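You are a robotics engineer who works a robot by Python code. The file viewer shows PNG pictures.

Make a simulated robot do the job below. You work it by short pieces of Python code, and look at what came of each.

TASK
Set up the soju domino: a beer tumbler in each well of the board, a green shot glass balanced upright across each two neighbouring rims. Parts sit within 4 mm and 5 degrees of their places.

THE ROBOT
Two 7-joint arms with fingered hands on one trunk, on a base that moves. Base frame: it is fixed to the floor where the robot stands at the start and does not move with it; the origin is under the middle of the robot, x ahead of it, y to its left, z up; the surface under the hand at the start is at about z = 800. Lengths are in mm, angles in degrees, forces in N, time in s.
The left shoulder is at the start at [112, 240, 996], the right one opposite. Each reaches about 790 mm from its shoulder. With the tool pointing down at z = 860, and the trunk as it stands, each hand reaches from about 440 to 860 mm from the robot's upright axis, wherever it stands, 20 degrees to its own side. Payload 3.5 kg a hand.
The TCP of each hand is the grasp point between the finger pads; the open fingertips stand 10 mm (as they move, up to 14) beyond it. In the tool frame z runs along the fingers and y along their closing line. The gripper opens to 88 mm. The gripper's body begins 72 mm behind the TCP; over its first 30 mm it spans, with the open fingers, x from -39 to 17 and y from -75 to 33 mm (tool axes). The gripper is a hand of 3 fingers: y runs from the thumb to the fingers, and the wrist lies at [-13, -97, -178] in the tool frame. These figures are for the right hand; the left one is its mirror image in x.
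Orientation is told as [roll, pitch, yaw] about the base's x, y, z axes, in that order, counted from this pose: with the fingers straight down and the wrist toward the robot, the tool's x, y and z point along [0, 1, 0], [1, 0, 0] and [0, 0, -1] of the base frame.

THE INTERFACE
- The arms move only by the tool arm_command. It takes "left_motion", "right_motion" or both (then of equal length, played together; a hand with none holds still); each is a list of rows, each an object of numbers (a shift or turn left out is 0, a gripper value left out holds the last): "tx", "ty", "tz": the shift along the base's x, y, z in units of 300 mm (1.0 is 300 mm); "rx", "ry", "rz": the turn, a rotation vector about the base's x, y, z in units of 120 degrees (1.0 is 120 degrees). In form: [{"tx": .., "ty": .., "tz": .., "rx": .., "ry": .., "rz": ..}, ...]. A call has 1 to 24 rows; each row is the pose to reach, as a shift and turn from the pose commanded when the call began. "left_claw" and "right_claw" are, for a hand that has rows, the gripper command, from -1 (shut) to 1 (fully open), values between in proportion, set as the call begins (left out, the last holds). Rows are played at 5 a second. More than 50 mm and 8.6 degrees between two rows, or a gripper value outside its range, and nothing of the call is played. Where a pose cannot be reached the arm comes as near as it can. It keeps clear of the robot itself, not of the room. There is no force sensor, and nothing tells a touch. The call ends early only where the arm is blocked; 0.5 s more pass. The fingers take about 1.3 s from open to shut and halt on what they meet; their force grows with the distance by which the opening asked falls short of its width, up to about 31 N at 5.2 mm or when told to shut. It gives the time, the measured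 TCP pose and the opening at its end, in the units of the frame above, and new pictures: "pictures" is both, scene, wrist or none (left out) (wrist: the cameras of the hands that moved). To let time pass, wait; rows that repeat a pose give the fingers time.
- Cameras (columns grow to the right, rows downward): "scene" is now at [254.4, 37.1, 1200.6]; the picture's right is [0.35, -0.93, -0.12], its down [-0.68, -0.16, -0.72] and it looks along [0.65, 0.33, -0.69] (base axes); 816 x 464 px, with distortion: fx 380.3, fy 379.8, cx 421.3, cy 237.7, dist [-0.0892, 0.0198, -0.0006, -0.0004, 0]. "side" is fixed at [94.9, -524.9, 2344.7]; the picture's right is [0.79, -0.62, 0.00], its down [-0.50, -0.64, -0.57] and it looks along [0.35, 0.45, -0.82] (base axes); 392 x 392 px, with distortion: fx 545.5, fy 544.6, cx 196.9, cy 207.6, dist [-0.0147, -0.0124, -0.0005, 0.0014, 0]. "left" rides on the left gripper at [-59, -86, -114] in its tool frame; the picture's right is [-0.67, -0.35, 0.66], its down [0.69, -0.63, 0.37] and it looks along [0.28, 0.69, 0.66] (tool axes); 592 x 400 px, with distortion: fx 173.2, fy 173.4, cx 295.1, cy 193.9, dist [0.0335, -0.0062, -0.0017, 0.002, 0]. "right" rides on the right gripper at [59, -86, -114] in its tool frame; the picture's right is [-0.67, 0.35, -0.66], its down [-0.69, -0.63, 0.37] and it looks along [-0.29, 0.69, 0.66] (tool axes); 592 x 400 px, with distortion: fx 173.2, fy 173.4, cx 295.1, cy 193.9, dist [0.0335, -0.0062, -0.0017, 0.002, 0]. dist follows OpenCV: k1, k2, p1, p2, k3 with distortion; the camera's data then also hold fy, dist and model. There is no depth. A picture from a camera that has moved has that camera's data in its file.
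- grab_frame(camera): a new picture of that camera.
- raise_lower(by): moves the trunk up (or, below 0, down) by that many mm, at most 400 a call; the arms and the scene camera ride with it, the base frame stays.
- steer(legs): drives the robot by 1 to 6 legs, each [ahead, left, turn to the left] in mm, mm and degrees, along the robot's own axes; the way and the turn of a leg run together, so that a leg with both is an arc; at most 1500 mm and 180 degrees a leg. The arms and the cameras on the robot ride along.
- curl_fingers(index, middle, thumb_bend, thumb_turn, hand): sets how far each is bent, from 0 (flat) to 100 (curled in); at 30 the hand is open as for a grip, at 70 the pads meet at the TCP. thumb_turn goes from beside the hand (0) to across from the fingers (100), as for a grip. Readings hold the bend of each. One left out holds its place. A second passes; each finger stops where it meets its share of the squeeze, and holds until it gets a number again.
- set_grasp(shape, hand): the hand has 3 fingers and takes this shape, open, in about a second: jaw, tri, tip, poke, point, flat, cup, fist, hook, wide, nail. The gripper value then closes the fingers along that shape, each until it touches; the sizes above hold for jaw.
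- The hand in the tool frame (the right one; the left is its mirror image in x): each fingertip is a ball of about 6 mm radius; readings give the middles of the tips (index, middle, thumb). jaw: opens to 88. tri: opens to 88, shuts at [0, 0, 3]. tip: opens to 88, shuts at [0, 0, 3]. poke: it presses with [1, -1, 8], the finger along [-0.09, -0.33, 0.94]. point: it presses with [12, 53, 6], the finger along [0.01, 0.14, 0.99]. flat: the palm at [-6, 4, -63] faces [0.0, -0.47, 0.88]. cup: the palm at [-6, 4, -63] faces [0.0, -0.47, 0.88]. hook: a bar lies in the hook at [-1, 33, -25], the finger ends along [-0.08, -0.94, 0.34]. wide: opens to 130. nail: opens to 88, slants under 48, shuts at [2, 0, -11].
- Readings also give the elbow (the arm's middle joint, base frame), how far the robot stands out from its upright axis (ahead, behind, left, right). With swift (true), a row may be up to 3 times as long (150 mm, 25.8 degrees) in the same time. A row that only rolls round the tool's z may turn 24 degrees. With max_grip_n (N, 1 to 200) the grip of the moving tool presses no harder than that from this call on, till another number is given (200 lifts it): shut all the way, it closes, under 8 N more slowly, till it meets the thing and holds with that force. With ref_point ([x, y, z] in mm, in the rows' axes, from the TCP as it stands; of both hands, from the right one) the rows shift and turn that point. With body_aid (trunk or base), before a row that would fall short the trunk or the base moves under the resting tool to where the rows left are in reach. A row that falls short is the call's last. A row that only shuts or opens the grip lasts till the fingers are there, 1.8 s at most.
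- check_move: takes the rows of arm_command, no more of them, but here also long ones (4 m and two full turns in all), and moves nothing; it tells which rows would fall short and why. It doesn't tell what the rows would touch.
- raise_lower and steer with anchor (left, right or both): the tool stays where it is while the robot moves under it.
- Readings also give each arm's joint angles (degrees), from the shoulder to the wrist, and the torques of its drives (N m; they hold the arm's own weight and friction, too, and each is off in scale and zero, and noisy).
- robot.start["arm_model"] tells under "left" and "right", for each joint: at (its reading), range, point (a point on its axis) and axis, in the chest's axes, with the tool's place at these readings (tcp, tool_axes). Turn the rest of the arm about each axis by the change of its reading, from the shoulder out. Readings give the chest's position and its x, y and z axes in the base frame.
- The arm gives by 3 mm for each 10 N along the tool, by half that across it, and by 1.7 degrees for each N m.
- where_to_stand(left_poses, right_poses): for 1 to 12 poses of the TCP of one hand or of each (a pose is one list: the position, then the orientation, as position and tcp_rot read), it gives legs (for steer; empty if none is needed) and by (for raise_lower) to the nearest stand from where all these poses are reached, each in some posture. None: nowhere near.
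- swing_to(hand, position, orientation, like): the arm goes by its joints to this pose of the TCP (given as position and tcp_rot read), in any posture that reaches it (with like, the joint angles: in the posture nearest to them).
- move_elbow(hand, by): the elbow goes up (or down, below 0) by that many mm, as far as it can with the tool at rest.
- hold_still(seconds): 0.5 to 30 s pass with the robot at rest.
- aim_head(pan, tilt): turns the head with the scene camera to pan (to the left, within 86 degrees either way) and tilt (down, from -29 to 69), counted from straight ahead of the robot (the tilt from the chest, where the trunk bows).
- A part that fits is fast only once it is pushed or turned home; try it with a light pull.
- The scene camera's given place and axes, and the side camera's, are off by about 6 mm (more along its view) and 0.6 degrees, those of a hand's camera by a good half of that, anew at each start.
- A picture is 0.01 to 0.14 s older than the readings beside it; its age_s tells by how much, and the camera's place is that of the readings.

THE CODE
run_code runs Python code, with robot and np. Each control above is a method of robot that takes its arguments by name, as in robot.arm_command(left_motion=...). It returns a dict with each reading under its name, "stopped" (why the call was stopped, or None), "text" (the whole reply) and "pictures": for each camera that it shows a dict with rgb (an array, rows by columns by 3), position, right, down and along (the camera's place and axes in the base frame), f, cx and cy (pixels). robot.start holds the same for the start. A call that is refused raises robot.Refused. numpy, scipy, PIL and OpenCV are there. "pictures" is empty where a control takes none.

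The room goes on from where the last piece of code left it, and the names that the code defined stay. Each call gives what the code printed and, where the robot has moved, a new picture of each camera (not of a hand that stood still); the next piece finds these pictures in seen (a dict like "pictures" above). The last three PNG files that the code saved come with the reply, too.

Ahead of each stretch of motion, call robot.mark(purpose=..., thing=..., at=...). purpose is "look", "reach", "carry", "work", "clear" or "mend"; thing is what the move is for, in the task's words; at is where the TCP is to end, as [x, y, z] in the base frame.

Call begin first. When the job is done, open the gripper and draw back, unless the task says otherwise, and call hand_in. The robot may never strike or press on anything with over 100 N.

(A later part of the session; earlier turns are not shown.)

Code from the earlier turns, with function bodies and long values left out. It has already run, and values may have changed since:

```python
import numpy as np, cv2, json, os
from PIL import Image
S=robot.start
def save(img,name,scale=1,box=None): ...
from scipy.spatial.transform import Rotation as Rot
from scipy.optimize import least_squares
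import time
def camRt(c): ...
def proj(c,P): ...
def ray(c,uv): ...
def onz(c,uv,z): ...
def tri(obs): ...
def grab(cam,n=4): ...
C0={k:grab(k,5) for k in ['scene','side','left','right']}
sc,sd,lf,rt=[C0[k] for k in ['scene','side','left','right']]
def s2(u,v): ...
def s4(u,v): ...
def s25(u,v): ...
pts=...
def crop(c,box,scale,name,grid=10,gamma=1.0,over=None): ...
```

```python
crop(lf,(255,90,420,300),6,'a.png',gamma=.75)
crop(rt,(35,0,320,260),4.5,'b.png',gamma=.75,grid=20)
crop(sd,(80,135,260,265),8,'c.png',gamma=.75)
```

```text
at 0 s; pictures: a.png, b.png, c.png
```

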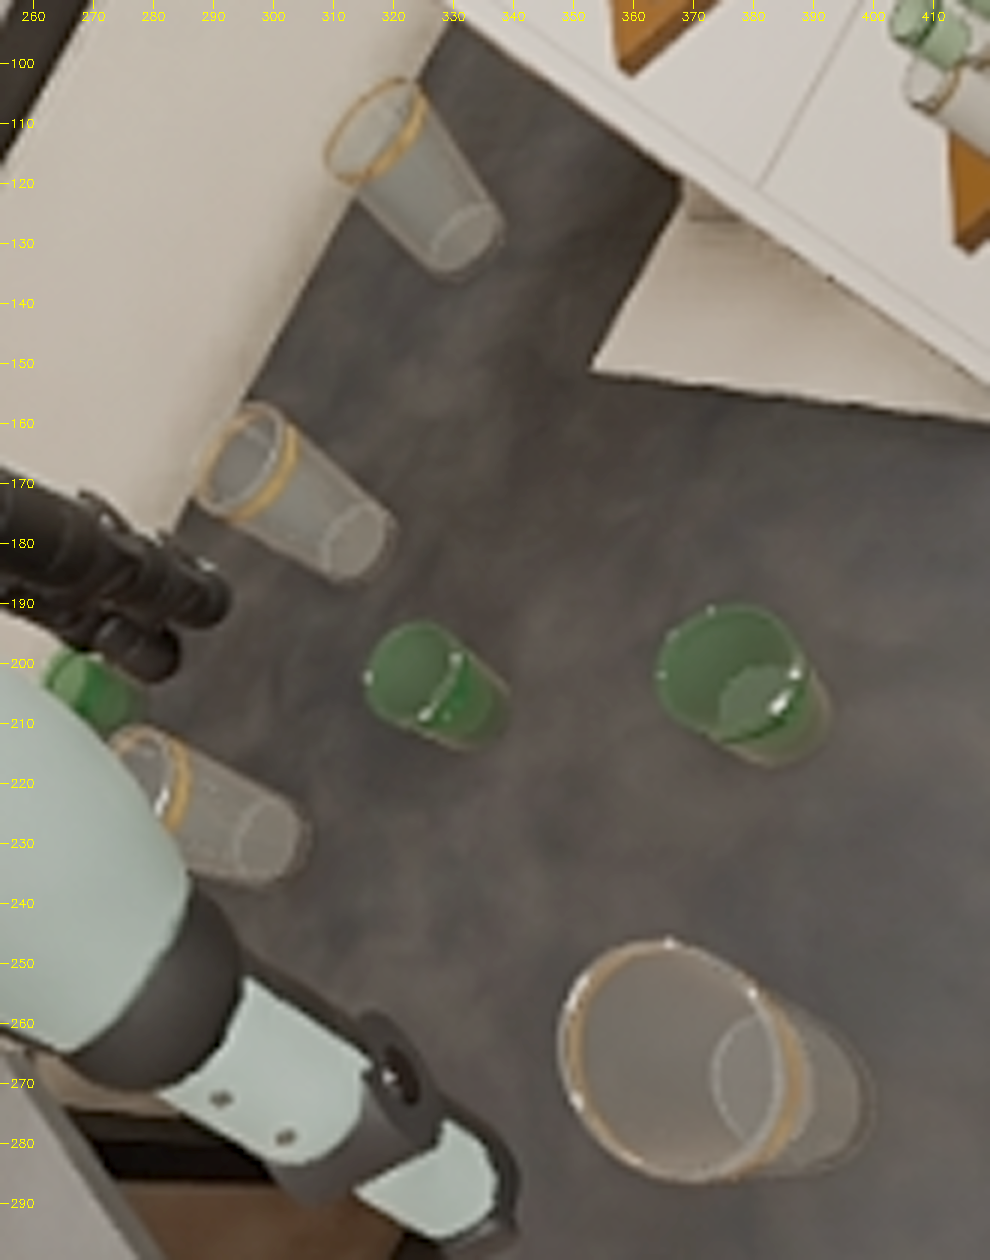

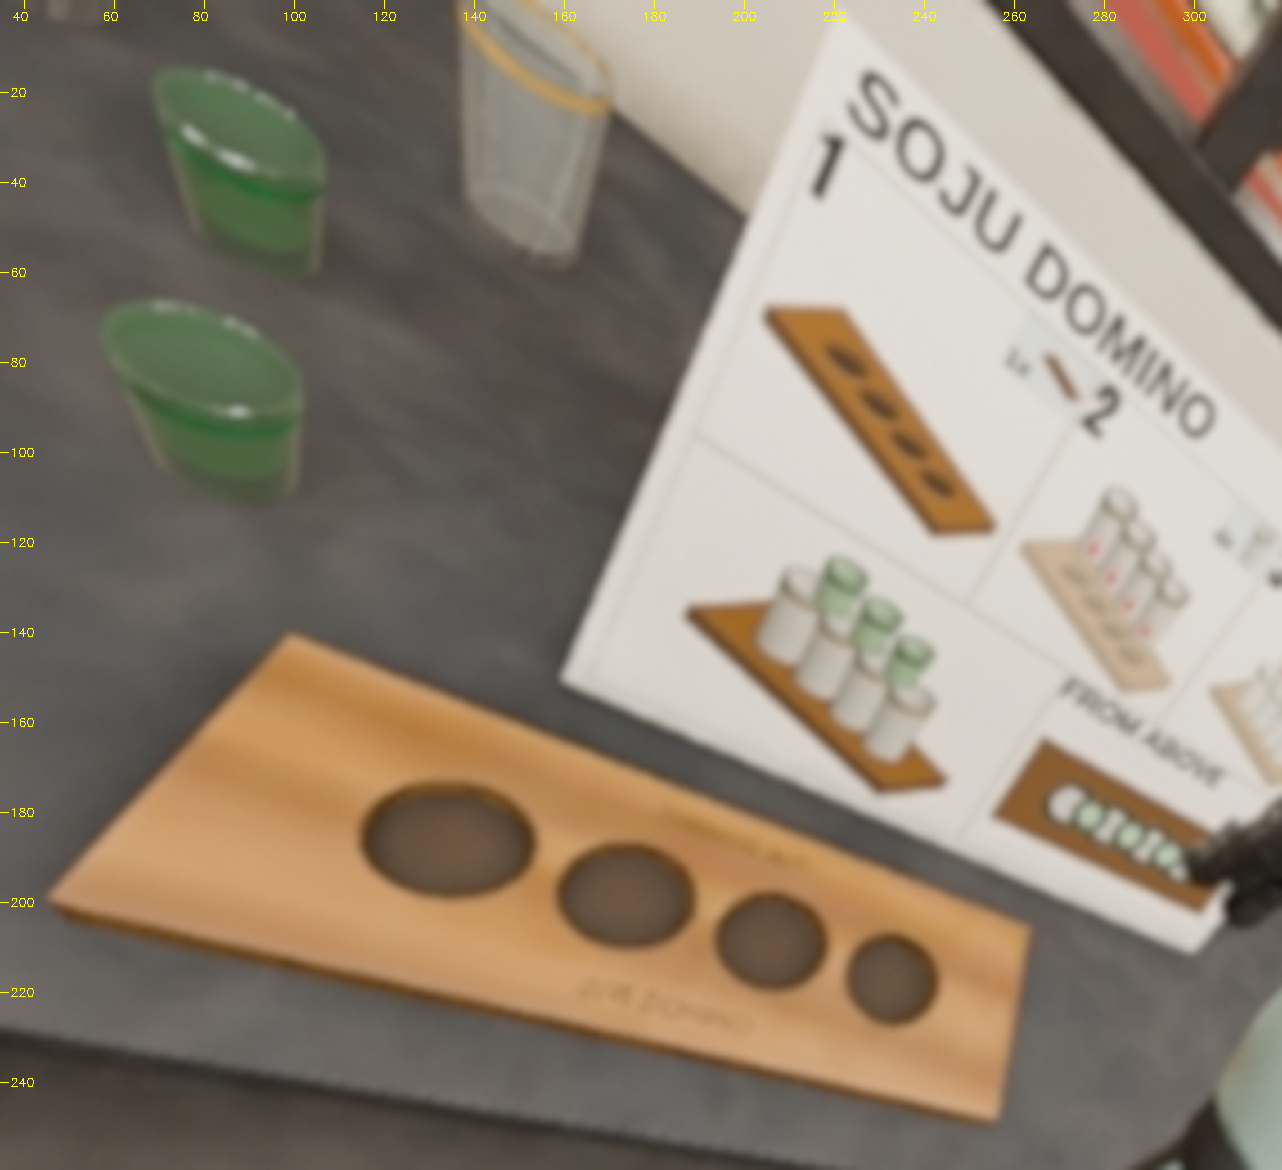

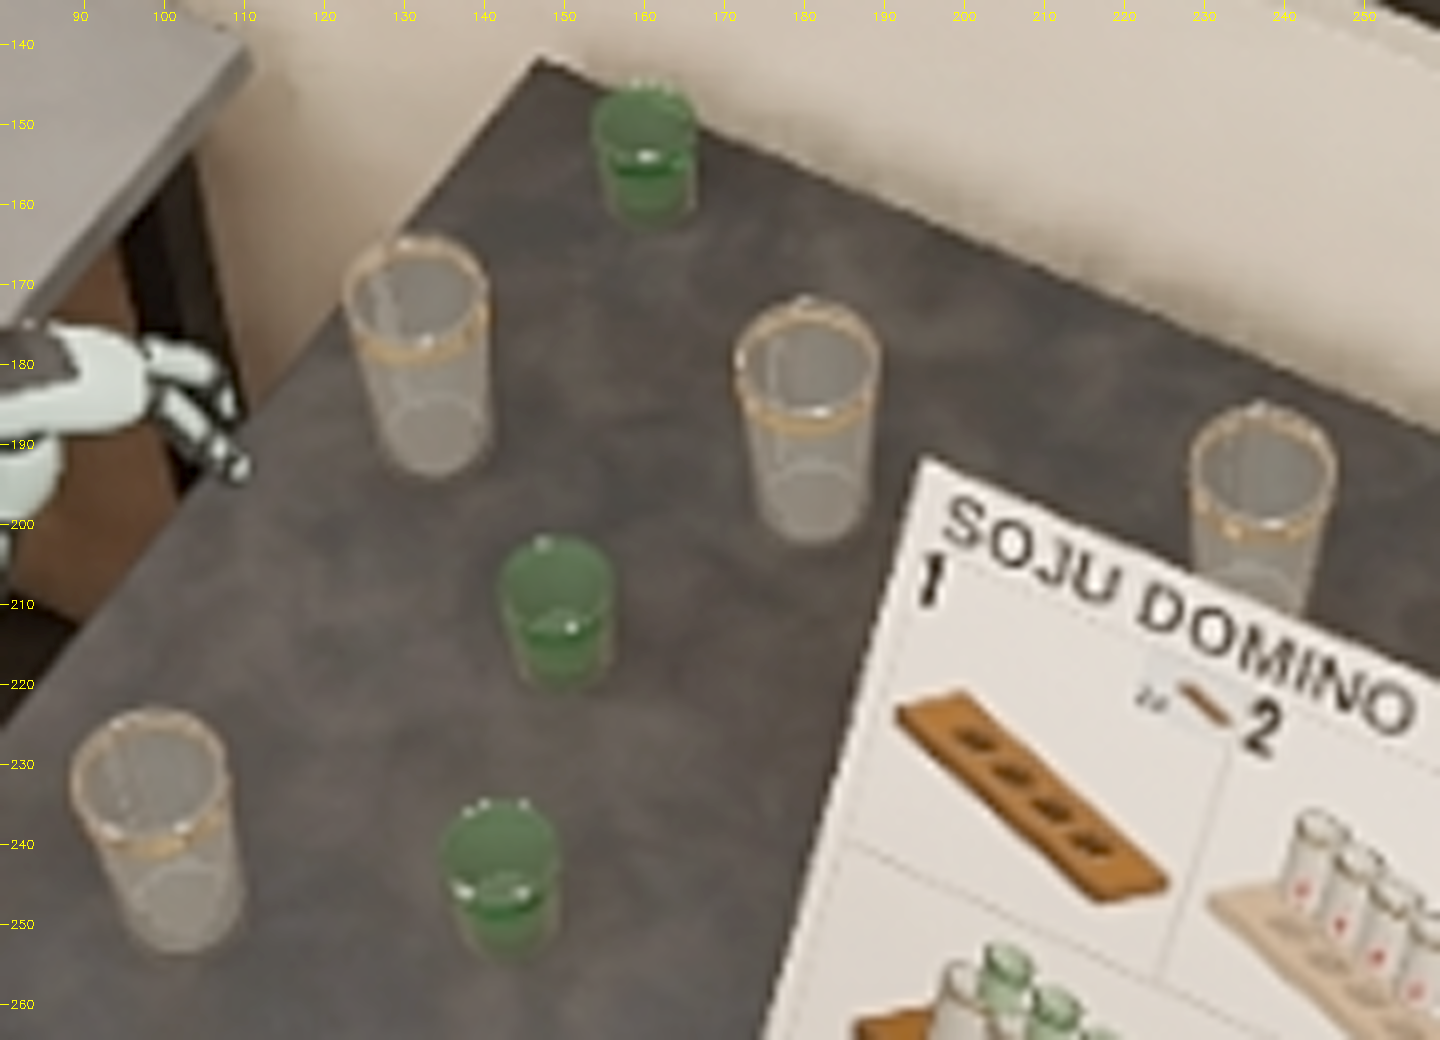

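```python
def cv_(box,scale):
    return lambda L: (np.array(L,float).reshape(-1,2)+.5)/scale-.5+np.array(box[:2])
A=cv_((180,230),7); B=cv_((225,112),8); Cc=cv_((370,270),4); La=cv_((255,90),6); Rb=cv_((35,0),4.5); Sc=cv_((80,135),8)
PRI={'scene':(5,.5),'side':(5,.5),'left':(3,.3),'right':(3,.3)}
par=dict(zt=805.,bx=484.,by=39.,byaw=23.2,bz=824.,L=337.,W=118.,pitch=62.3,rw=26.,dw=8.,
 H=103.,Rt=29.5,Rb=24.,hb=93.,rb=29.5,h=50.,rt=23.,rbo=18.)
for k,xy in dict(T1=(420.7,385.9),T2=(640,523),T3=(747,391),T4=(861,236),G1=(524.6,303.9),G2=(616.6,395.4),G3=(795,576)).items():
    par[k+'x'],par[k+'y']=map(float,xy)
for k,P in dict(cTL=(679.6,226.3,1065.4),cBL=(543,167,805.7),cTR=(844,-157,1066),cBR=(707,-217,808)).items():
    for a,v in zip('xyz',P): par[k+a]=float(v)
for k in PRI:
    for i in range(6): par[f'{k}{i}']=0.
def fix(c,name,p=None):
    p=p or par
    R,t=camRt(c); e=np.array([p[f'{name}{i}'] for i in range(6)])
    t2=t+e[:3]@R
    R2=Rot.from_rotvec(np.radians(e[3:])).as_matrix().T@R
    d=dict(c); d['position']=t2; d['right'],d['down'],d['along']=R2
    return d
def bpt(p,a,b,dz=0):
    # a along the row (to the robot's right), b away from the robot
    y=np.radians(p['byaw']); n=np.array([np.cos(y),np.sin(y)]); u=np.array([np.sin(y),-np.cos(y)])
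    q=np.array([p['bx'],p['by']])+a*u+b*n
    return np.array([q[0],q[1],p['bz']+dz])
def well(p,i): return bpt(p,(i-2.5)*p['pitch'],0)
TH=np.linspace(0,2*np.pi,181)
def circ(cn,r): return np.array(cn)+r*np.stack([np.cos(TH),np.sin(TH),0*TH],1)
def curve_res(c,P,uv):
    q=proj(c,P); a=q[:-1]; d=q[1:]-a; L2=(d**2).sum(1)+1e-12
    w=uv[:,None,:]-a[None]; s=np.clip((w*d).sum(2)/L2,0,1)
    e=w-s[...,None]*d; dist=np.linalg.norm(e,axis=2); j=dist.argmin(1); i=np.arange(len(uv))
    return (w[i,j,0]*d[j,1]-w[i,j,1]*d[j,0])/np.sqrt(L2[j])
def G_(name):
    k,_,w=name.partition('.')
    if k[0]=='T':
        return {'rim':lambda p:circ((p[k+'x'],p[k+'y'],p['zt']+p['H']),p['Rt']),
                'band':lambda p:circ((p[k+'x'],p[k+'y'],p['zt']+p['hb']),p['rb']),
                'base':lambda p:circ((p[k+'x'],p[k+'y'],p['zt']),p['Rb'])}[w]
    if k[0]=='G':
        return {'rim':lambda p:circ((p[k+'x'],p[k+'y'],p['zt']+p['h']),p['rt']),
                'base':lambda p:circ((p[k+'x'],p[k+'y'],p['zt']),p['rbo'])}[w]
    if k[0]=='W':
        i=int(k[1])
        return (lambda p:circ(well(p,i),p['rw'])) if w=='top' else (lambda p:circ(well(p,i)-[0,0,p['dw']],p['rw']))
    if k[0]=='E':
        e={'F':((-1,1),(1,1)),'N':((-1,-1),(1,-1)),'L':((-1,-1),(-1,1)),'R':((1,-1),(1,1))}[k[1]]
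        def f(p):
            P0,P1=[bpt(p,a*p['L']/2,b*p['W']/2) for a,b in e]
            if w=='bot': P0[2]=P1[2]=p['zt']
            return P0+np.linspace(0,1,41)[:,None]*(P1-P0)
        return f
    if k[0]=='c': return lambda p:np.array([[p[k+'x'],p[k+'y'],p[k+'z']]])
OBS=[]
def add(c,cn,name,uv,sig=.5,fn=None): OBS.append(dict(c=c,cn=cn,name=name,uv=np.atleast_2d(uv),sig=sig,fn=fn or G_(name)))
add(sc,'scene','T1.rim',A([108,350,125,298,165,248,225,203,290,174,360,163,420,178,455,225,440,290,352,375,290,408,215,429,160,425,120,392]))
add(sc,'scene','T1.band',A([140,360,190,288,260,235,330,205,390,197,482,290,450,360,400,405,330,450,260,468,210,466]))
add(sc,'scene','T1.base',A([678,640,655,700,610,745,555,772,500,778,460,765]),.7)
add(sc,'scene','G1.rim',A([990,200,1010,152,1050,116,1108,94,1160,88,1205,110,1228,160,1210,205,1165,238,1110,263,1055,264,1010,243]))
add(sc,'scene','G1.base',A([1274,365,1250,405,1210,430,1165,439,1120,428]),.7)
add(sc,'scene','T2.band',B([92,445,130,398,200,355,270,336,325,336,365,385,330,430,270,467,200,491,140,494,105,480]))
add(sc,'scene','T2.base',B([513,755,490,800,440,838,375,857,320,845]),.7)
add(sc,'scene','T3.band',B([888,205,925,162,990,133,1060,121,1120,128,1150,175,1120,218,1060,248,990,263,925,256]))
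add(sc,'scene','T3.base',B([1226,555,1200,595,1150,622,1090,633,1040,622]),.7)
add(sc,'scene','G2.rim',B([627,740,655,700,715,665,775,652,830,663,858,705,835,750,785,782,735,797,680,793,640,770]))
add(sc,'scene','G2.base',B([912,925,885,965,840,988,795,996,755,985]),.8)
add(sc,'scene','G3.rim',B([440,235,465,198,520,175,575,167,610,183]),.8)
add(sc,'scene','G3.base',B([664,385,640,412,600,430,560,435,532,423]),.8)
add(lf,'left','T1.rim',La([668,943,752,993,779,1070,768,1130,735,1166,670,1178,615,1150,578,1101,561,1045,578,995,615,955]))
add(lf,'left','T1.base',La([873,1100,865,1060,860,1142,830,1165]),.8)
add(lf,'left','G1.rim',La([661,674,674,634,711,610,755,610,787,640,795,672,780,706,740,731,690,718]))
add(lf,'left','G2.rim',La([368,677,385,637,420,622,448,635,456,659,445,692,425,715,390,715]))
add(lf,'left','T3.band',La([290,450,280,485,255,512,235,519,205,490,215,440,255,408]))
add(lf,'left','T4.band',La([328,155,345,115,378,87,403,80,419,105,405,140,378,168,348,180]))
add(lf,'left','T4.base',La([505,228,492,258,465,277,440,277]),.8)
add(lf,'left','T2.band',La([150,732,175,755,183,785,173,822]))
add(rt,'right','G1.rim',Rb([104,330,125,310,165,304,225,320,275,350,301,390,285,408,238,412,180,397,125,362]),.8)
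add(rt,'right','G2.rim',Rb([155,90,175,70,212,76,262,98,305,130,323,165,295,177,235,158,193,133]),.8)
add(rt,'right','T3.band',Rb([470,25,510,68,555,96,590,107]),.8)
add(sd,'side','T1.rim',Sc([74,775,95,730,150,710,205,728,227,775,205,820,155,832,100,820]))
add(sd,'side','T2.rim',Sc([346,290,365,255,414,238,465,252,488,290,470,326,426,342,370,330]))
add(sd,'side','T3.rim',Sc([739,358,760,318,806,301,855,316,879,358,860,397,818,412,765,398]))
add(sd,'side','T4.rim',Sc([1192,465,1213,424,1260,407,1310,423,1335,465,1315,508,1270,525,1218,510]))
add(sd,'side','G1.rim',Sc([442,855,467,811,485,804,522,804,558,850,521,892,463,891]))
add(sd,'side','G2.rim',Sc([500,585,543,542,595,548,612,585,571,626,520,618]))
add(sd,'side','G3.rim',Sc([594,122,635,88,665,89,695,120,646,156]))
for k,n in dict(cardTL='cTL',cardBL='cBL',cardTR='cTR',cardBR='cBR').items():
    for c,uv in pts[k]:
        cn=[a for a in C0 if C0[a] is c][0]; add(c,cn,n,uv,.7)
add(rt,'right','cBL',Rb([560,680]),.8); add(rt,'right','cBR',Rb([1194,954]),.8)
def resid(p,obs):
    out=[]
    for o in obs:
        c=fix(o['c'],o['cn'],p) if o['cn'] else o['c']; P=o['fn'](p)
        r=(proj(c,P)-o['uv']).ravel() if len(P)==len(o['uv']) and len(P)<4 else curve_res(c,P,o['uv'])
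        out.append(r/o['sig'])
    return out
EXTRA=[]
def solve(keys=None,obs=None,show=True,extra=None):
    obs=OBS if obs is None else obs
    keys=keys or list(par)
    x0=np.array([par[k] for k in keys])
    def f(x):
        p=dict(par); p.update(zip(keys,x))
        r=resid(p,obs)
        r=[np.sign(a)*np.sqrt(2*4*(np.sqrt(1+a*a/4)-1)) for a in r]
        for k,(sp,sr) in PRI.items():
            r.append(np.array([p[f'{k}{i}']/(sp if i<3 else sr) for i in range(6)]))
        for e in (EXTRA if extra is None else extra): r.append(np.atleast_1d(e(p)))
        r.append((x-x0)/200)
        return np.concatenate(r)
    s=least_squares(f,x0,diff_step=None,x_scale=1.0,max_nfev=15)
    par.update(zip(keys,s.x))
    sg=np.sqrt(np.diag(np.linalg.inv(s.jac.T@s.jac)))
    if show: print('cost',round(s.cost,1),len(s.fun)); print('; '.join(f'{k} {par[k]:.2f}±{e:.1f}' for k,e in zip(keys,sg)))
from scipy.ndimage import map_coordinates, gaussian_filter1d
def edges(c,cn,P,chan,sign=0,rng=4,step=4,minc=6,ridge=False):
    cc=fix(c,cn) if cn else c
    q=proj(cc,P); out=[]; I=chan(c['rgb'].astype(float))
    for i in range(1,len(q)-1,step):
        t=q[i+1]-q[i-1]; t/=np.linalg.norm(t); n=np.array([-t[1],t[0]])
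        s=np.arange(-rng-1,rng+1.01,.1); S_=q[i]+s[:,None]*n
        if S_.min()<1 or S_[:,0].max()>I.shape[1]-2 or S_[:,1].max()>I.shape[0]-2: continue
        v=map_coordinates(I,[S_[:,1],S_[:,0]],order=1)
        if ridge: g=gaussian_filter1d(v,6)-gaussian_filter1d(v,30)
        else:
            g=gaussian_filter1d(v,6,order=1)*10; g=abs(g) if sign==0 else g*sign
        j=g[10:-10].argmax()+10
        if g[j]>minc and 10<j<len(g)-11: out.append(S_[j])
    return np.array(out)
red=lambda I:I[...,0]
OB0=list(OBS)
for it in range(2):
    OBS[:]=OB0
    for c,cn,names in [(sc,'scene',['W1.top','W2.top','W3.top','W4.top','EF.top','EN.top','EL.top','ER.top']),
                       (lf,'left',['W1.top','W2.top','W3.top','W4.top','EF.top','EN.top','EL.top','ER.top']),
                       (rt,'right',['W1.top','W2.top','W3.top','W4.top','EF.top','EN.top','EL.top','ER.top']),
                       (sd,'side',['W3.top','W4.top','ER.top'])]:
        for n in names:
            e=edges(c,cn,G_(n)(par),red,rng=4 if it==0 else 2,step=9 if n[0]=='W' else 4)
            if len(e)>3: add(c,cn,n,e,.6)
    add(sc,'scene','EN.bot',Cc([62,595,400,556,800,510,1100,477,1355,446]),.7)
    add(sc,'scene','W2.bot',Cc([480,256,510,240,545,236,590,247,625,275]),.7)
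    add(sc,'scene','W4.bot',Cc([930,195,975,183,1020,190,1065,218,1090,250]),.7)
    t0=time.time(); solve(show=it==1); print(time.time()-t0)
for o,r in zip(OBS,resid(par,OBS)): print(o['cn'],o['name'],len(r),round(float(np.sqrt((r**2).mean()))*o['sig'],2),end=' | ')
```

```text
17.008436679840088
cost 76.5 760
zt 802.95±3.1; bx 485.55±2.3; by 39.34±2.1; byaw 23.46±0.2; bz 824.21±2.9; L 339.55±1.5; W 119.78±0.6; pitch 62.90±0.3; rw 26.50±0.1; dw 9.18±0.5; H 108.36±0.9; Rt 28.98±0.2; Rb 24.68±0.6; hb 98.90±0.8; rb 29.72±0.2; h 53.60±0.8; rt 22.83±0.2; rbo 20.60±0.8; T1x 419.73±2.3; T1y 384.98±2.5; T2x 637.31±2.9; T2y 521.99±3.2; T3x 745.51±3.1; T3y 390.76±2.9; T4x 858.82±3.4; T4y 231.96±2.8; G1x 522.34±2.4; G1y 301.83±2.4; G2x 616.17±2.7; G2y 394.72±2.7; G3x 793.21±3.6; G3y 577.91±3.7; cTLx 680.05±3.1; cTLy 226.57±2.5; cTLz 1065.23±2.5; cBLx 543.23±2.7; cBLy 167.72±2.3; cBLz 804.92±3.6; cTRx 847.45±3.8; cTRy -157.20±2.8; cTRz 1064.80±2.5; cBRx 711.44±3.7; cBRy -217.96±2.9; cBRz 803.25±3.7; scene0 1.87±2.0; scene1 3.08±2.1; scene2 -1.29±1.9; scene3 0.27±0.1; scene4 -0.48±0.2; scene5 -0.21±0.1; side0 0.22±4.3; side1 0.86±4.2; side2 0.59±4.8; side3 0.02±0.2; side4 0.07±0.2; side5 -0.10±0.2; left0 0.15±2.1; left1 0.94±2.2; left2 1.08±2.1; left3 0.18±0.2; left4 0.14±0.1; left5 0.05±0.1; right0 1.43±2.1; right1 -1.39±2.0; right2 -0.94±2.0; right3 0.11±0.2; right4 -0.08±0.2; right5 0.14±0.1
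17.051017999649048
scene T1.rim 14 0.23 | scene T1.band 11 0.25 | scene T1.base 6 0.17 | scene G1.rim 12 0.21 | scene G1.base 5 0.32 | scene T2.band 11 0.23 | scene T2.base 5 0.55 | scene T3.band 10 0.29 | scene T3.base 5 0.2 | scene G2.rim 11 0.33 | scene G2.base 5 0.31 | scene G3.rim 5 0.15 | scene G3.base 5 0.37 | left T1.rim 11 0.34 | left T1.base 4 0.71 | left G1.rim 9 0.46 | left G2.rim 8 0.22 | left T3.band 7 0.56 | left T4.band 8 0.22 | left T4.base 4 0.24 | left T2.band 4 0.52 | right G1.rim 10 0.41 | right G2.rim 9 0.34 | right T3.band 4 0.12 | side T1.rim 8 0.43 | side T2.rim 8 0.3 | side T3.rim 8 0.21 | side T4.rim 8 0.21 | side G1.rim 7 0.18 | side G2.rim 6 0.17 | side G3.rim 5 0.36 | scene cTL 2 0.38 | side cTL 2 0.09 | left cTL 2 0.64 | scene cBL 2 0.13 | side cBL 2 0.29 | left cBL 2 0.1 | scene cTR 2 0.12 | side cTR 2 0.3 | scene cBR 2 0.27 | side cBR 2 0.61 | right cBL 2 0.45 | right cBR 2 0.48 | scene W1.top 20 0.15 | scene W2.top 20 0.18 | scene W3.top 20 0.17 | scene W4.top 20 0.14 | scene EF.top 10 0.16 | scene EN.top 10 0.18 | scene EL.top 10 0.15 | scene ER.top 10 0.12 | left W1.top 20 0.16 | left W2.top 20 0.18 | left W3.top 20 0.19 | left W4.top 17 0.16 | left EF.top 10 0.09 | left EN.top 4 0.17 | left EL.top 10 0.24 | left ER.top 5 0.16 | right W1.top 20 0.31 | right W2.top 20 0.28 | right W3.top 20 0.27 | right W4.top 20 0.28 | right EF.top 10 0.4 | right EN.top 10 0.38 | right EL.top 10 0.12 | right ER.top 10 0.11 | side W3.top 20 0.17 | side W4.top 20 0.15 | side ER.top 10 0.23 | scene EN.bot 5 1.72 | scene W2.bot 5 0.19 | scene W4.bot 5 0.4 |
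at 0 s; pictures: none, as the robot has not moved
```

```python
scf,sdf,lff,rtf=[fix(C0[k],k) for k in ['scene','side','left','right']]
def ab(P,p=None):
    p=p or par
    y=np.radians(p['byaw']); n=np.array([np.cos(y),np.sin(y)]); u=np.array([np.sin(y),-np.cos(y)])
    P=np.atleast_2d(P); d=P[:,:2]-[p['bx'],p['by']]
    return np.c_[d@u,d@n,P[:,2]].round(1)
zt=par['zt']
print('front edge',ab(onz(scf,[s2(700,912),s2(1600,815)],zt)),ab(onz(sdf,[s4(170,1101)],zt)))
print('far-left corner',ab(onz(sdf,[s4(590,568)],zt)),'far edge',ab(onz(sdf,[s4(1560,975)],zt)))
print('other table',ab(tri([(scf,s2(420,388)),(sdf,s4(440,560))])[0]),ab(onz(scf,[s2(110,925)],815)))
print('robot',ab([0,0,0]),'shoulder',ab([112,240,996]))
for k in ['T1','T2','T3','T4','G1','G2','G3']: print(k,ab([par[k+'x'],par[k+'y'],0]))
for k in ['cTL','cTR','cBL','cBR']: print(k,ab([par[k+a] for a in 'xyz']))
print('card foot',ab(onz(lff,La([592,370,688,180]),zt)))
# window sill lower edge
def onb(c,uv,b):
    t,D=ray(c,uv); y=np.radians(par['byaw']); n=np.array([np.cos(y),np.sin(y),0]); o=bpt(par,0,b)
    s=((o-t)@n)/(D@n); return t+D*s[:,None]
for b in [520,540,560]:
    print(b,ab(onb(scf,[s2(400,140),s2(800,62)],b)),ab(onb(sdf,[s4(400,315),s4(1200,618)],b)))
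for z in [200,300,400,450]:
    print('base z',z,onz(rtf,[[50,300],[130,345],[100,318]],z).round(),onz(lff,[s25(1410,745),s25(1420,810)],z).round())
crop(rt,(0,220,300,400),4,'a.png',gamma=.5,grid=20)
crop(sd,(0,250,260,392),5,'b.png',gamma=.6,grid=20)
crop(sc,(0,0,220,180),6,'c.png',gamma=.6,grid=20)
```

```text
front edge [[-203.6  -94.1  803. ]
 [ 241.2  -97.7  803. ]] [[-459.6  -96.4  803. ]]
far-left corner [[-462.9  547.8  803. ]] far edge [[476.2 547.4 803. ]]
other table [[-643.3  547.2  719.4]] [[-532.1  -91.2  815. ]]
robot [[-157.2 -461.1    0. ]] shoulder [[-332.8 -262.8  996. ]]
T1 [[-343.3   77.2    0. ]]
T2 [[-382.3  331.4    0. ]]
T3 [[-218.9  378.4    0. ]]
T4 [[-28.1 419.1   0. ]]
G1 [[-226.1  138.3    0. ]]
G2 [[-274.   261.3    0. ]]
G3 [[-371.5  496.7    0. ]]
cTL [[ -94.3  253.  1065.2]]
cTR [[ 324.4  253.7 1064.8]]
cBL [[-94.8 104.  804.9]]
cBR [[326.  104.8 803.3]]
card foot [[-95.7 294.5 803. ]
 [ 11.4 298.5 803. ]]
520 [[-502.   520.  1012. ]
 [-117.5  520.  1020.6]] [[-613.9  520.  1071.9]
 [ 120.2  520.  1083.6]]
540 [[-513.2  540.  1006.9]
 [-118.3  540.  1015.7]] [[-631.6  540.  1048.8]
 [ 115.9  540.  1060.8]]
560 [[-524.4  560.  1001.8]
 [-119.   560.  1010.9]] [[-649.3  560.  1025.8]
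 [ 111.5  560.  1037.9]]
base z 200 [[ 224.  143.  200.]
 [ 209. -146.  200.]
 [ 236.   -5.  200.]] [[235. 129. 200.]
 [186. 180. 200.]]
base z 300 [[ 233.  130.  300.]
 [ 220. -131.  300.]
 [ 244.   -4.  300.]] [[244. 146. 300.]
 [201. 192. 300.]]
base z 400 [[ 242.  117.  400.]
 [ 230. -116.  400.]
 [ 252.   -2.  400.]] [[254. 163. 400.]
 [215. 204. 400.]]
base z 450 [[ 247.  111.  450.]
 [ 235. -108.  450.]
 [ 256.   -1.  450.]] [[259. 172. 450.]
 [223. 210. 450.]]
at 0 s; pictures: a.png, b.png, c.png
```

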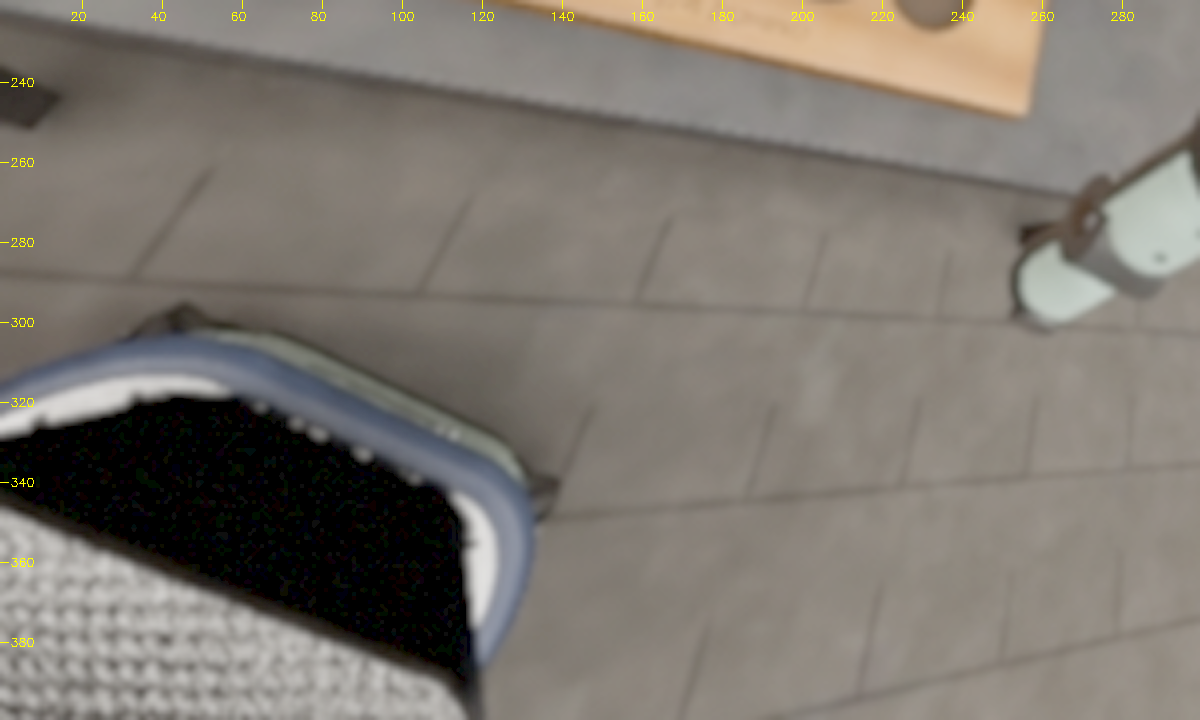

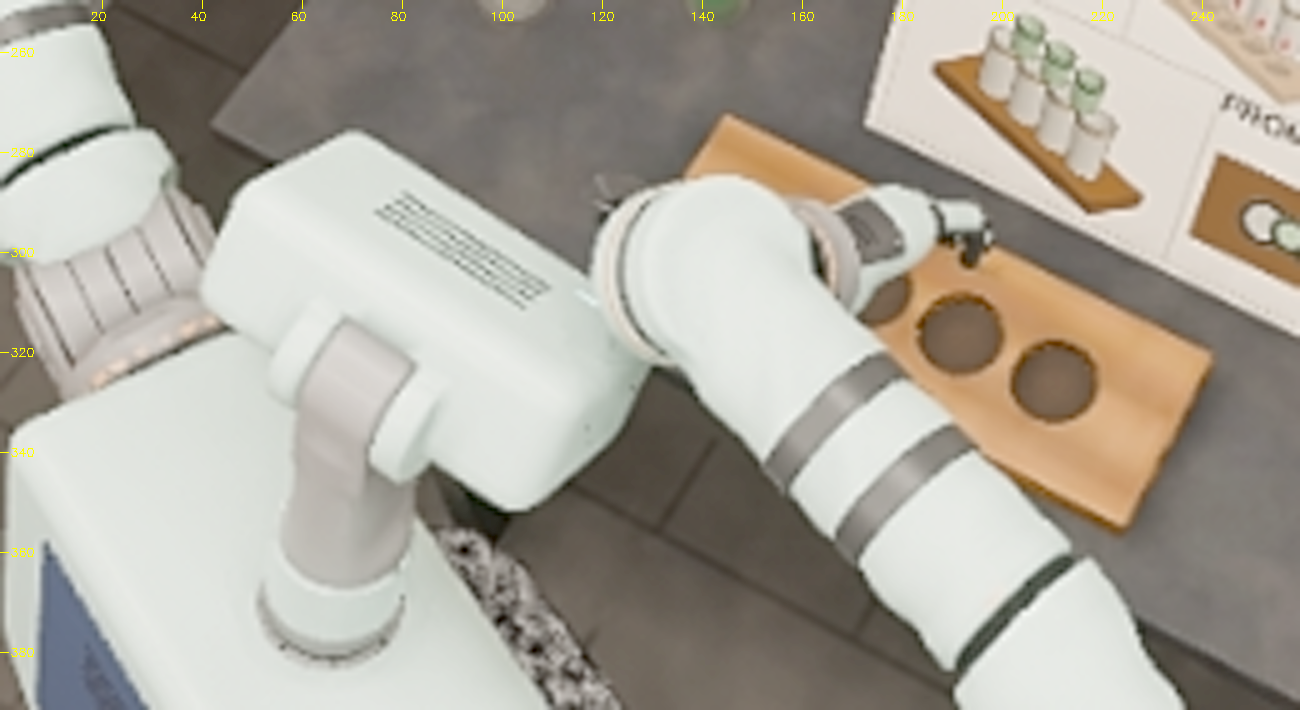

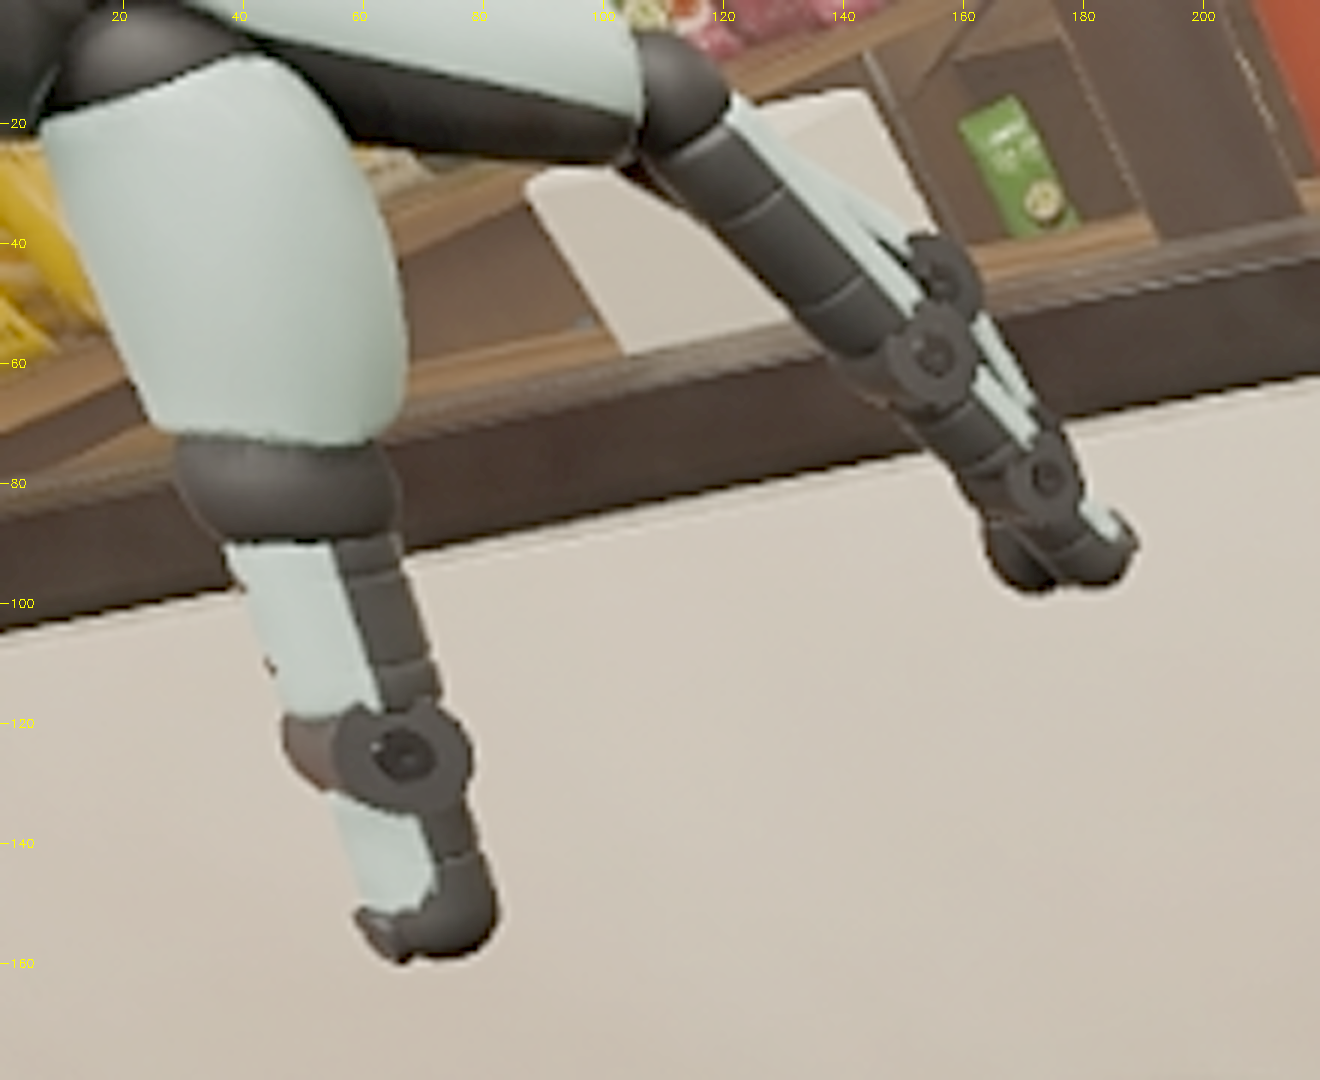

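```python
def P_(k,z): return [par[k+'x'],par[k+'y'],z]
zT=par['zt']+par['H']-15; zG=par['zt']+par['h']-15
poses={'T1':P_('T1',zT)+[0,0,10],'T2':P_('T2',zT)+[0,0,20],'T3':P_('T3',zT)+[0,0,10],'T4':P_('T4',zT)+[0,0,-20],
'G1':P_('G1',zG)+[0,0,10],'G2':P_('G2',zG)+[0,0,10],'G3':P_('G3',zG)+[0,0,20],
'W1':list(well(par,1)[:2])+[zT+12,0,0,20],'W4':list(well(par,4)[:2])+[zT+12,0,0,10]}
for k,v in poses.items():
    r=robot.where_to_stand(left_poses=[[float(a) for a in v]])
    print(k,r['text'])
r=robot.where_to_stand(left_poses=[[float(a) for a in v] for v in poses.values()]); print(r)
```

```text
T1 legs: []
by: 0.0
T2 legs: [[75.0, 0.0, 0.0]]
by: 0.0
T3 legs: [[75.0, 75.0, 0.0]]
by: 0.0
T4 legs: [[225.0, 0.0, 0.0]]
by: 0.0
G1 legs: []
by: 0.0
G2 legs: []
by: 0.0
G3 legs: [[150.0, 150.0, 0.0]]
by: 0.0
W1 legs: []
by: 0.0
W4 legs: []
by: 100.0
{'stopped': None, 'text': 'legs: [[75.0, 225.0, 0.0], [0.0, 0.0, -60.0]]\nby: 300.0', 'legs': [[75.0, 225.0, 0.0], [0.0, 0.0, -60.0]], 'by': 300.0, 'pictures': {}}
at 0 s; pictures: scene, side
```

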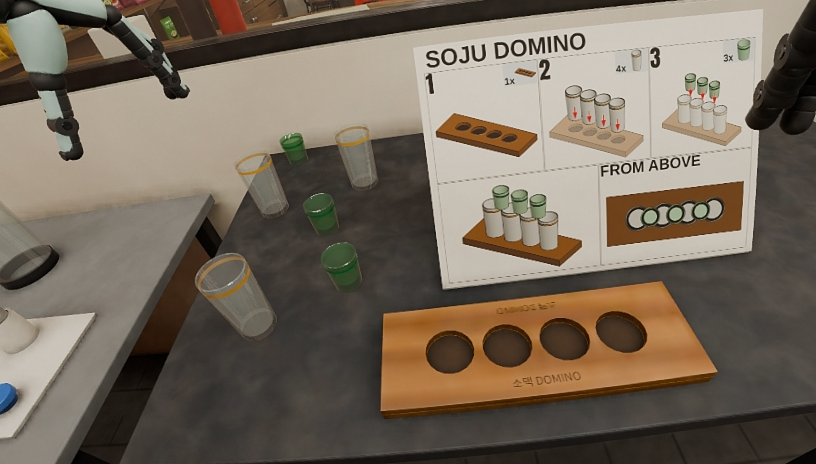

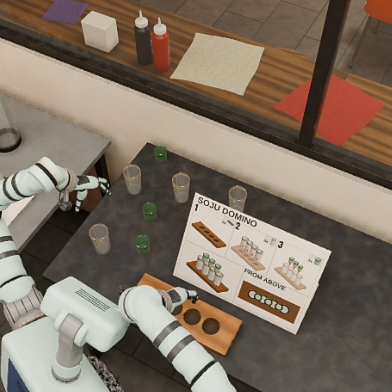

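```python
AM=S['arm_model']
R0=np.array([[0,1,0],[1,0,0],[0,0,-1]],float).T   # columns: tool axes in base
def Rtool(rpy): return Rot.from_euler('xyz',rpy,degrees=True).as_matrix()@R0
def fk(q,hand='left'):
    m=AM[hand]; Rr=np.eye(3); t=np.zeros(3); pts_=[]; axs=[]
    for i in range(7):
        p=np.array(m['point'][i]); a=np.array(m['axis'][i]); a=a/np.linalg.norm(a)
        pts_.append(Rr@p+t); axs.append(Rr@a)
        Ri=Rot.from_rotvec(a*np.radians(q[i]-m['at'][i])).as_matrix()
        t=Rr@(p-Ri@p)+t; Rr=Rr@Ri
    return Rr@np.array(m['tcp'])+t, Rr@np.array(m['tool_axes']).T, np.array(pts_), np.array(axs)
def chest(r): return np.array(r['chest position']),np.array(r['chest axes']).T
def ik(P,Rw,ch,q0,hand='left',w=0.02,it=60):
    cp,cR=ch; Pc=cR.T@(np.array(P)-cp); Rc=cR.T@Rw
    rg=np.array(AM[hand]['range']); q=np.array(q0,float)
    for k in range(it):
        p,R,pt,ax=fk(q,hand)
        e=np.r_[Pc-p,200*Rot.from_matrix(Rc@R.T).as_rotvec()]
        if np.linalg.norm(e)<.2: break
        J=np.r_[np.cross(ax,p-pt).T,200*ax.T]
        m=np.minimum(q-rg[:,0],rg[:,1]-q); W=np.clip(m/20,.02,1)
        dq=(W[:,None]*J.T)@np.linalg.solve(J@(W[:,None]*J.T)+100*np.eye(6),e)
        dq=np.degrees(dq); dq*=min(1,10/abs(dq).max())
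        q=np.clip(q+dq,rg[:,0]+1,rg[:,1]-1)
    return q,np.linalg.norm(e),pt@cR.T+cp
ch0=chest(S); q0=S['left_joint angles']
p,R,pt,ax=fk(q0); print((pt@ch0[1].T+ch0[0]).round(), ch0[1]@p+ch0[0])
print('wrist pts in tool',((pt-p)@R).round()[4:], 'axes in tool',(ax@R).round(2)[4:])
for e in [2,10,20,30,40,60,100,144]:
    q=np.array(q0); q[3]=e; _,_,pt,_=fk(q); print(e,np.linalg.norm(pt[5]-pt[1]).round(),end='; ')
print()
# knee of the trunk
for z in [400,500,600,700]:
    print(z,onz(rtf,[[2,346],[116,389]],z).round(),onz(sdf,[[95,356],[122,390]],z).round())
print('leg foot',ab(onz(rtf,[[15,244],[8,251]],0)))
def rows_to(r,hand,P,rpy):
    P0=np.array(r[hand+'_position']); Ra=Rtool(r[hand+'_tcp_rot']); d=(np.array(P)-P0)/300
    rv=np.degrees(Rot.from_matrix(Rtool(rpy)@Ra.T).as_rotvec())/120
    return dict(tx=float(d[0]),ty=float(d[1]),tz=float(d[2]),rx=float(rv[0]),ry=float(rv[1]),rz=float(rv[2]))
for k,v in poses.items():
    up=list(v[:2])+[1080]
    r=robot.check_move(left_motion=[rows_to(S,'left',up,v[3:]),rows_to(S,'left',v[:3],v[3:])])
    q,e,pt=ik(v[:3],Rtool(v[3:]),ch0,q0)
    print(k,r['text'],'| mine',q.round(),round(e,1))
```

```text
[[ 106.  173.  997.]
 [ 112.  240.  996.]
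 [ 121.  327. 1020.]
 [ 159.  521. 1097.]
 [ 216.  490. 1167.]
 [ 319.  374. 1284.]
 [ 352.  374. 1241.]] [ 416.70963797  361.56789103 1106.89310039]
wrist pts in tool [[ 129. -200.  -61.]
 [  13.  -97. -178.]
 [  13.  -64. -134.]] axes in tool [[ 0.6  -0.53  0.6 ]
 [-0.15 -0.98  0.11]
 [ 0.   -0.6  -0.8 ]]
2 588.0; 10 590.0; 20 588.0; 30 582.0; 40 571.0; 60 537.0; 100 422.0; 144 237.0; 
400 [[ 147.  106.  400.]
 [ 151. -161.  400.]] [[235. 254. 400.]
 [244.  90. 400.]]
500 [[ 168.   94.  500.]
 [ 171. -140.  500.]] [[228. 214. 500.]
 [237.  58. 500.]]
600 [[ 188.   83.  600.]
 [ 191. -120.  600.]] [[221. 174. 600.]
 [229.  27. 600.]]
700 [[209.  71. 700.]
 [211. -99. 700.]] [[213. 134. 700.]
 [221.  -5. 700.]]
leg foot [[-410.   -29.6    0. ]
 [-411.9  -56.4    0. ]]
T1 every row is in reach
left fingertips at the last pose, as now bent (base frame): [[467.0, 388.0, 895.0], [466.0, 402.0, 894.0], [369.0, 375.0, 896.0]] | mine [  10.   72.   38.  138.  111. -122.   87.] 0.1
T2 every row is in reach
left fingertips at the last pose, as now bent (base frame): [[684.0, 533.0, 895.0], [680.0, 547.0, 894.0], [589.0, 504.0, 896.0]] | mine [-37. 137.  29.  67. 134. -42.  32.] 0.1
T3 every row is in reach
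left fingertips at the last pose, as now bent (base frame): [[793.0, 394.0, 895.0], [792.0, 407.0, 894.0], [695.0, 381.0, 896.0]] | mine [-65. 146.  78.  43. 119. -59.  35.] 102.9
T4 left hand would fall short: row 1, 2 (row 1: the arm is stretched; short by 108.0 mm and 5.0 degrees; no clear posture reaches the last pose from here; it does with the base 100.0 mm ahead and 0.0 to the left; with body_aid the robot looks for a place from which the rows are in reach)
left fingertips at the last pose, as now bent (base frame): [[902.0, 210.0, 895.0], [907.0, 222.0, 894.0], [810.0, 248.0, 896.0]] | mine [-65. 146.  82.  29. 134. -57.   5.] 348.2
G1 every row is in reach
left fingertips at the last pose, as now bent (base frame): [[570.0, 305.0, 840.0], [568.0, 318.0, 839.0], [472.0, 292.0, 841.0]] | mine [-16. 137.  23. 123.  80. -47. 100.] 0.0
G2 every row is in reach
left fingertips at the last pose, as now bent (base frame): [[664.0, 397.0, 840.0], [662.0, 411.0, 839.0], [565.0, 385.0, 841.0]] | mine [-31. 141.  26.  93. 104. -31.  59.] 0.2
G3 left hand would fall short: row 1, 2 (row 1: the arm is stretched; short by 119.0 mm and 5.0 degrees; no clear posture reaches the last pose from here; it does with the base 200.0 mm ahead and 0.0 to the left; with body_aid the robot looks for a place from which the rows are in reach)
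left fingertips at the last pose, as now bent (base frame): [[839.0, 589.0, 840.0], [836.0, 603.0, 839.0], [745.0, 560.0, 841.0]] | mine [-65. 146.  42.  22. 163. -38.   8.] 241.7
W1 every row is in reach
left fingertips at the last pose, as now bent (base frame): [[494.0, 137.0, 907.0], [490.0, 151.0, 906.0], [399.0, 108.0, 908.0]] | mine [ -49.  146.   90.  130.  113. -110.  149.] 28.5
W4 left hand would fall short: row 1, 2 (row 1: the arm would meet the other arm; short by 24.0 mm and 1.0 degrees; the last pose is in reach with the trunk moved by 50.0 mm; with body_aid the robot looks for a place from which the rows are in reach)
left fingertips at the last pose, as now bent (base frame): [[571.0, -44.0, 907.0], [569.0, -31.0, 906.0], [472.0, -57.0, 908.0]] | mine [ -48.  146.   90.  110.  108. -102.  143.] 249.6
at 0 s; pictures: scene, side
```

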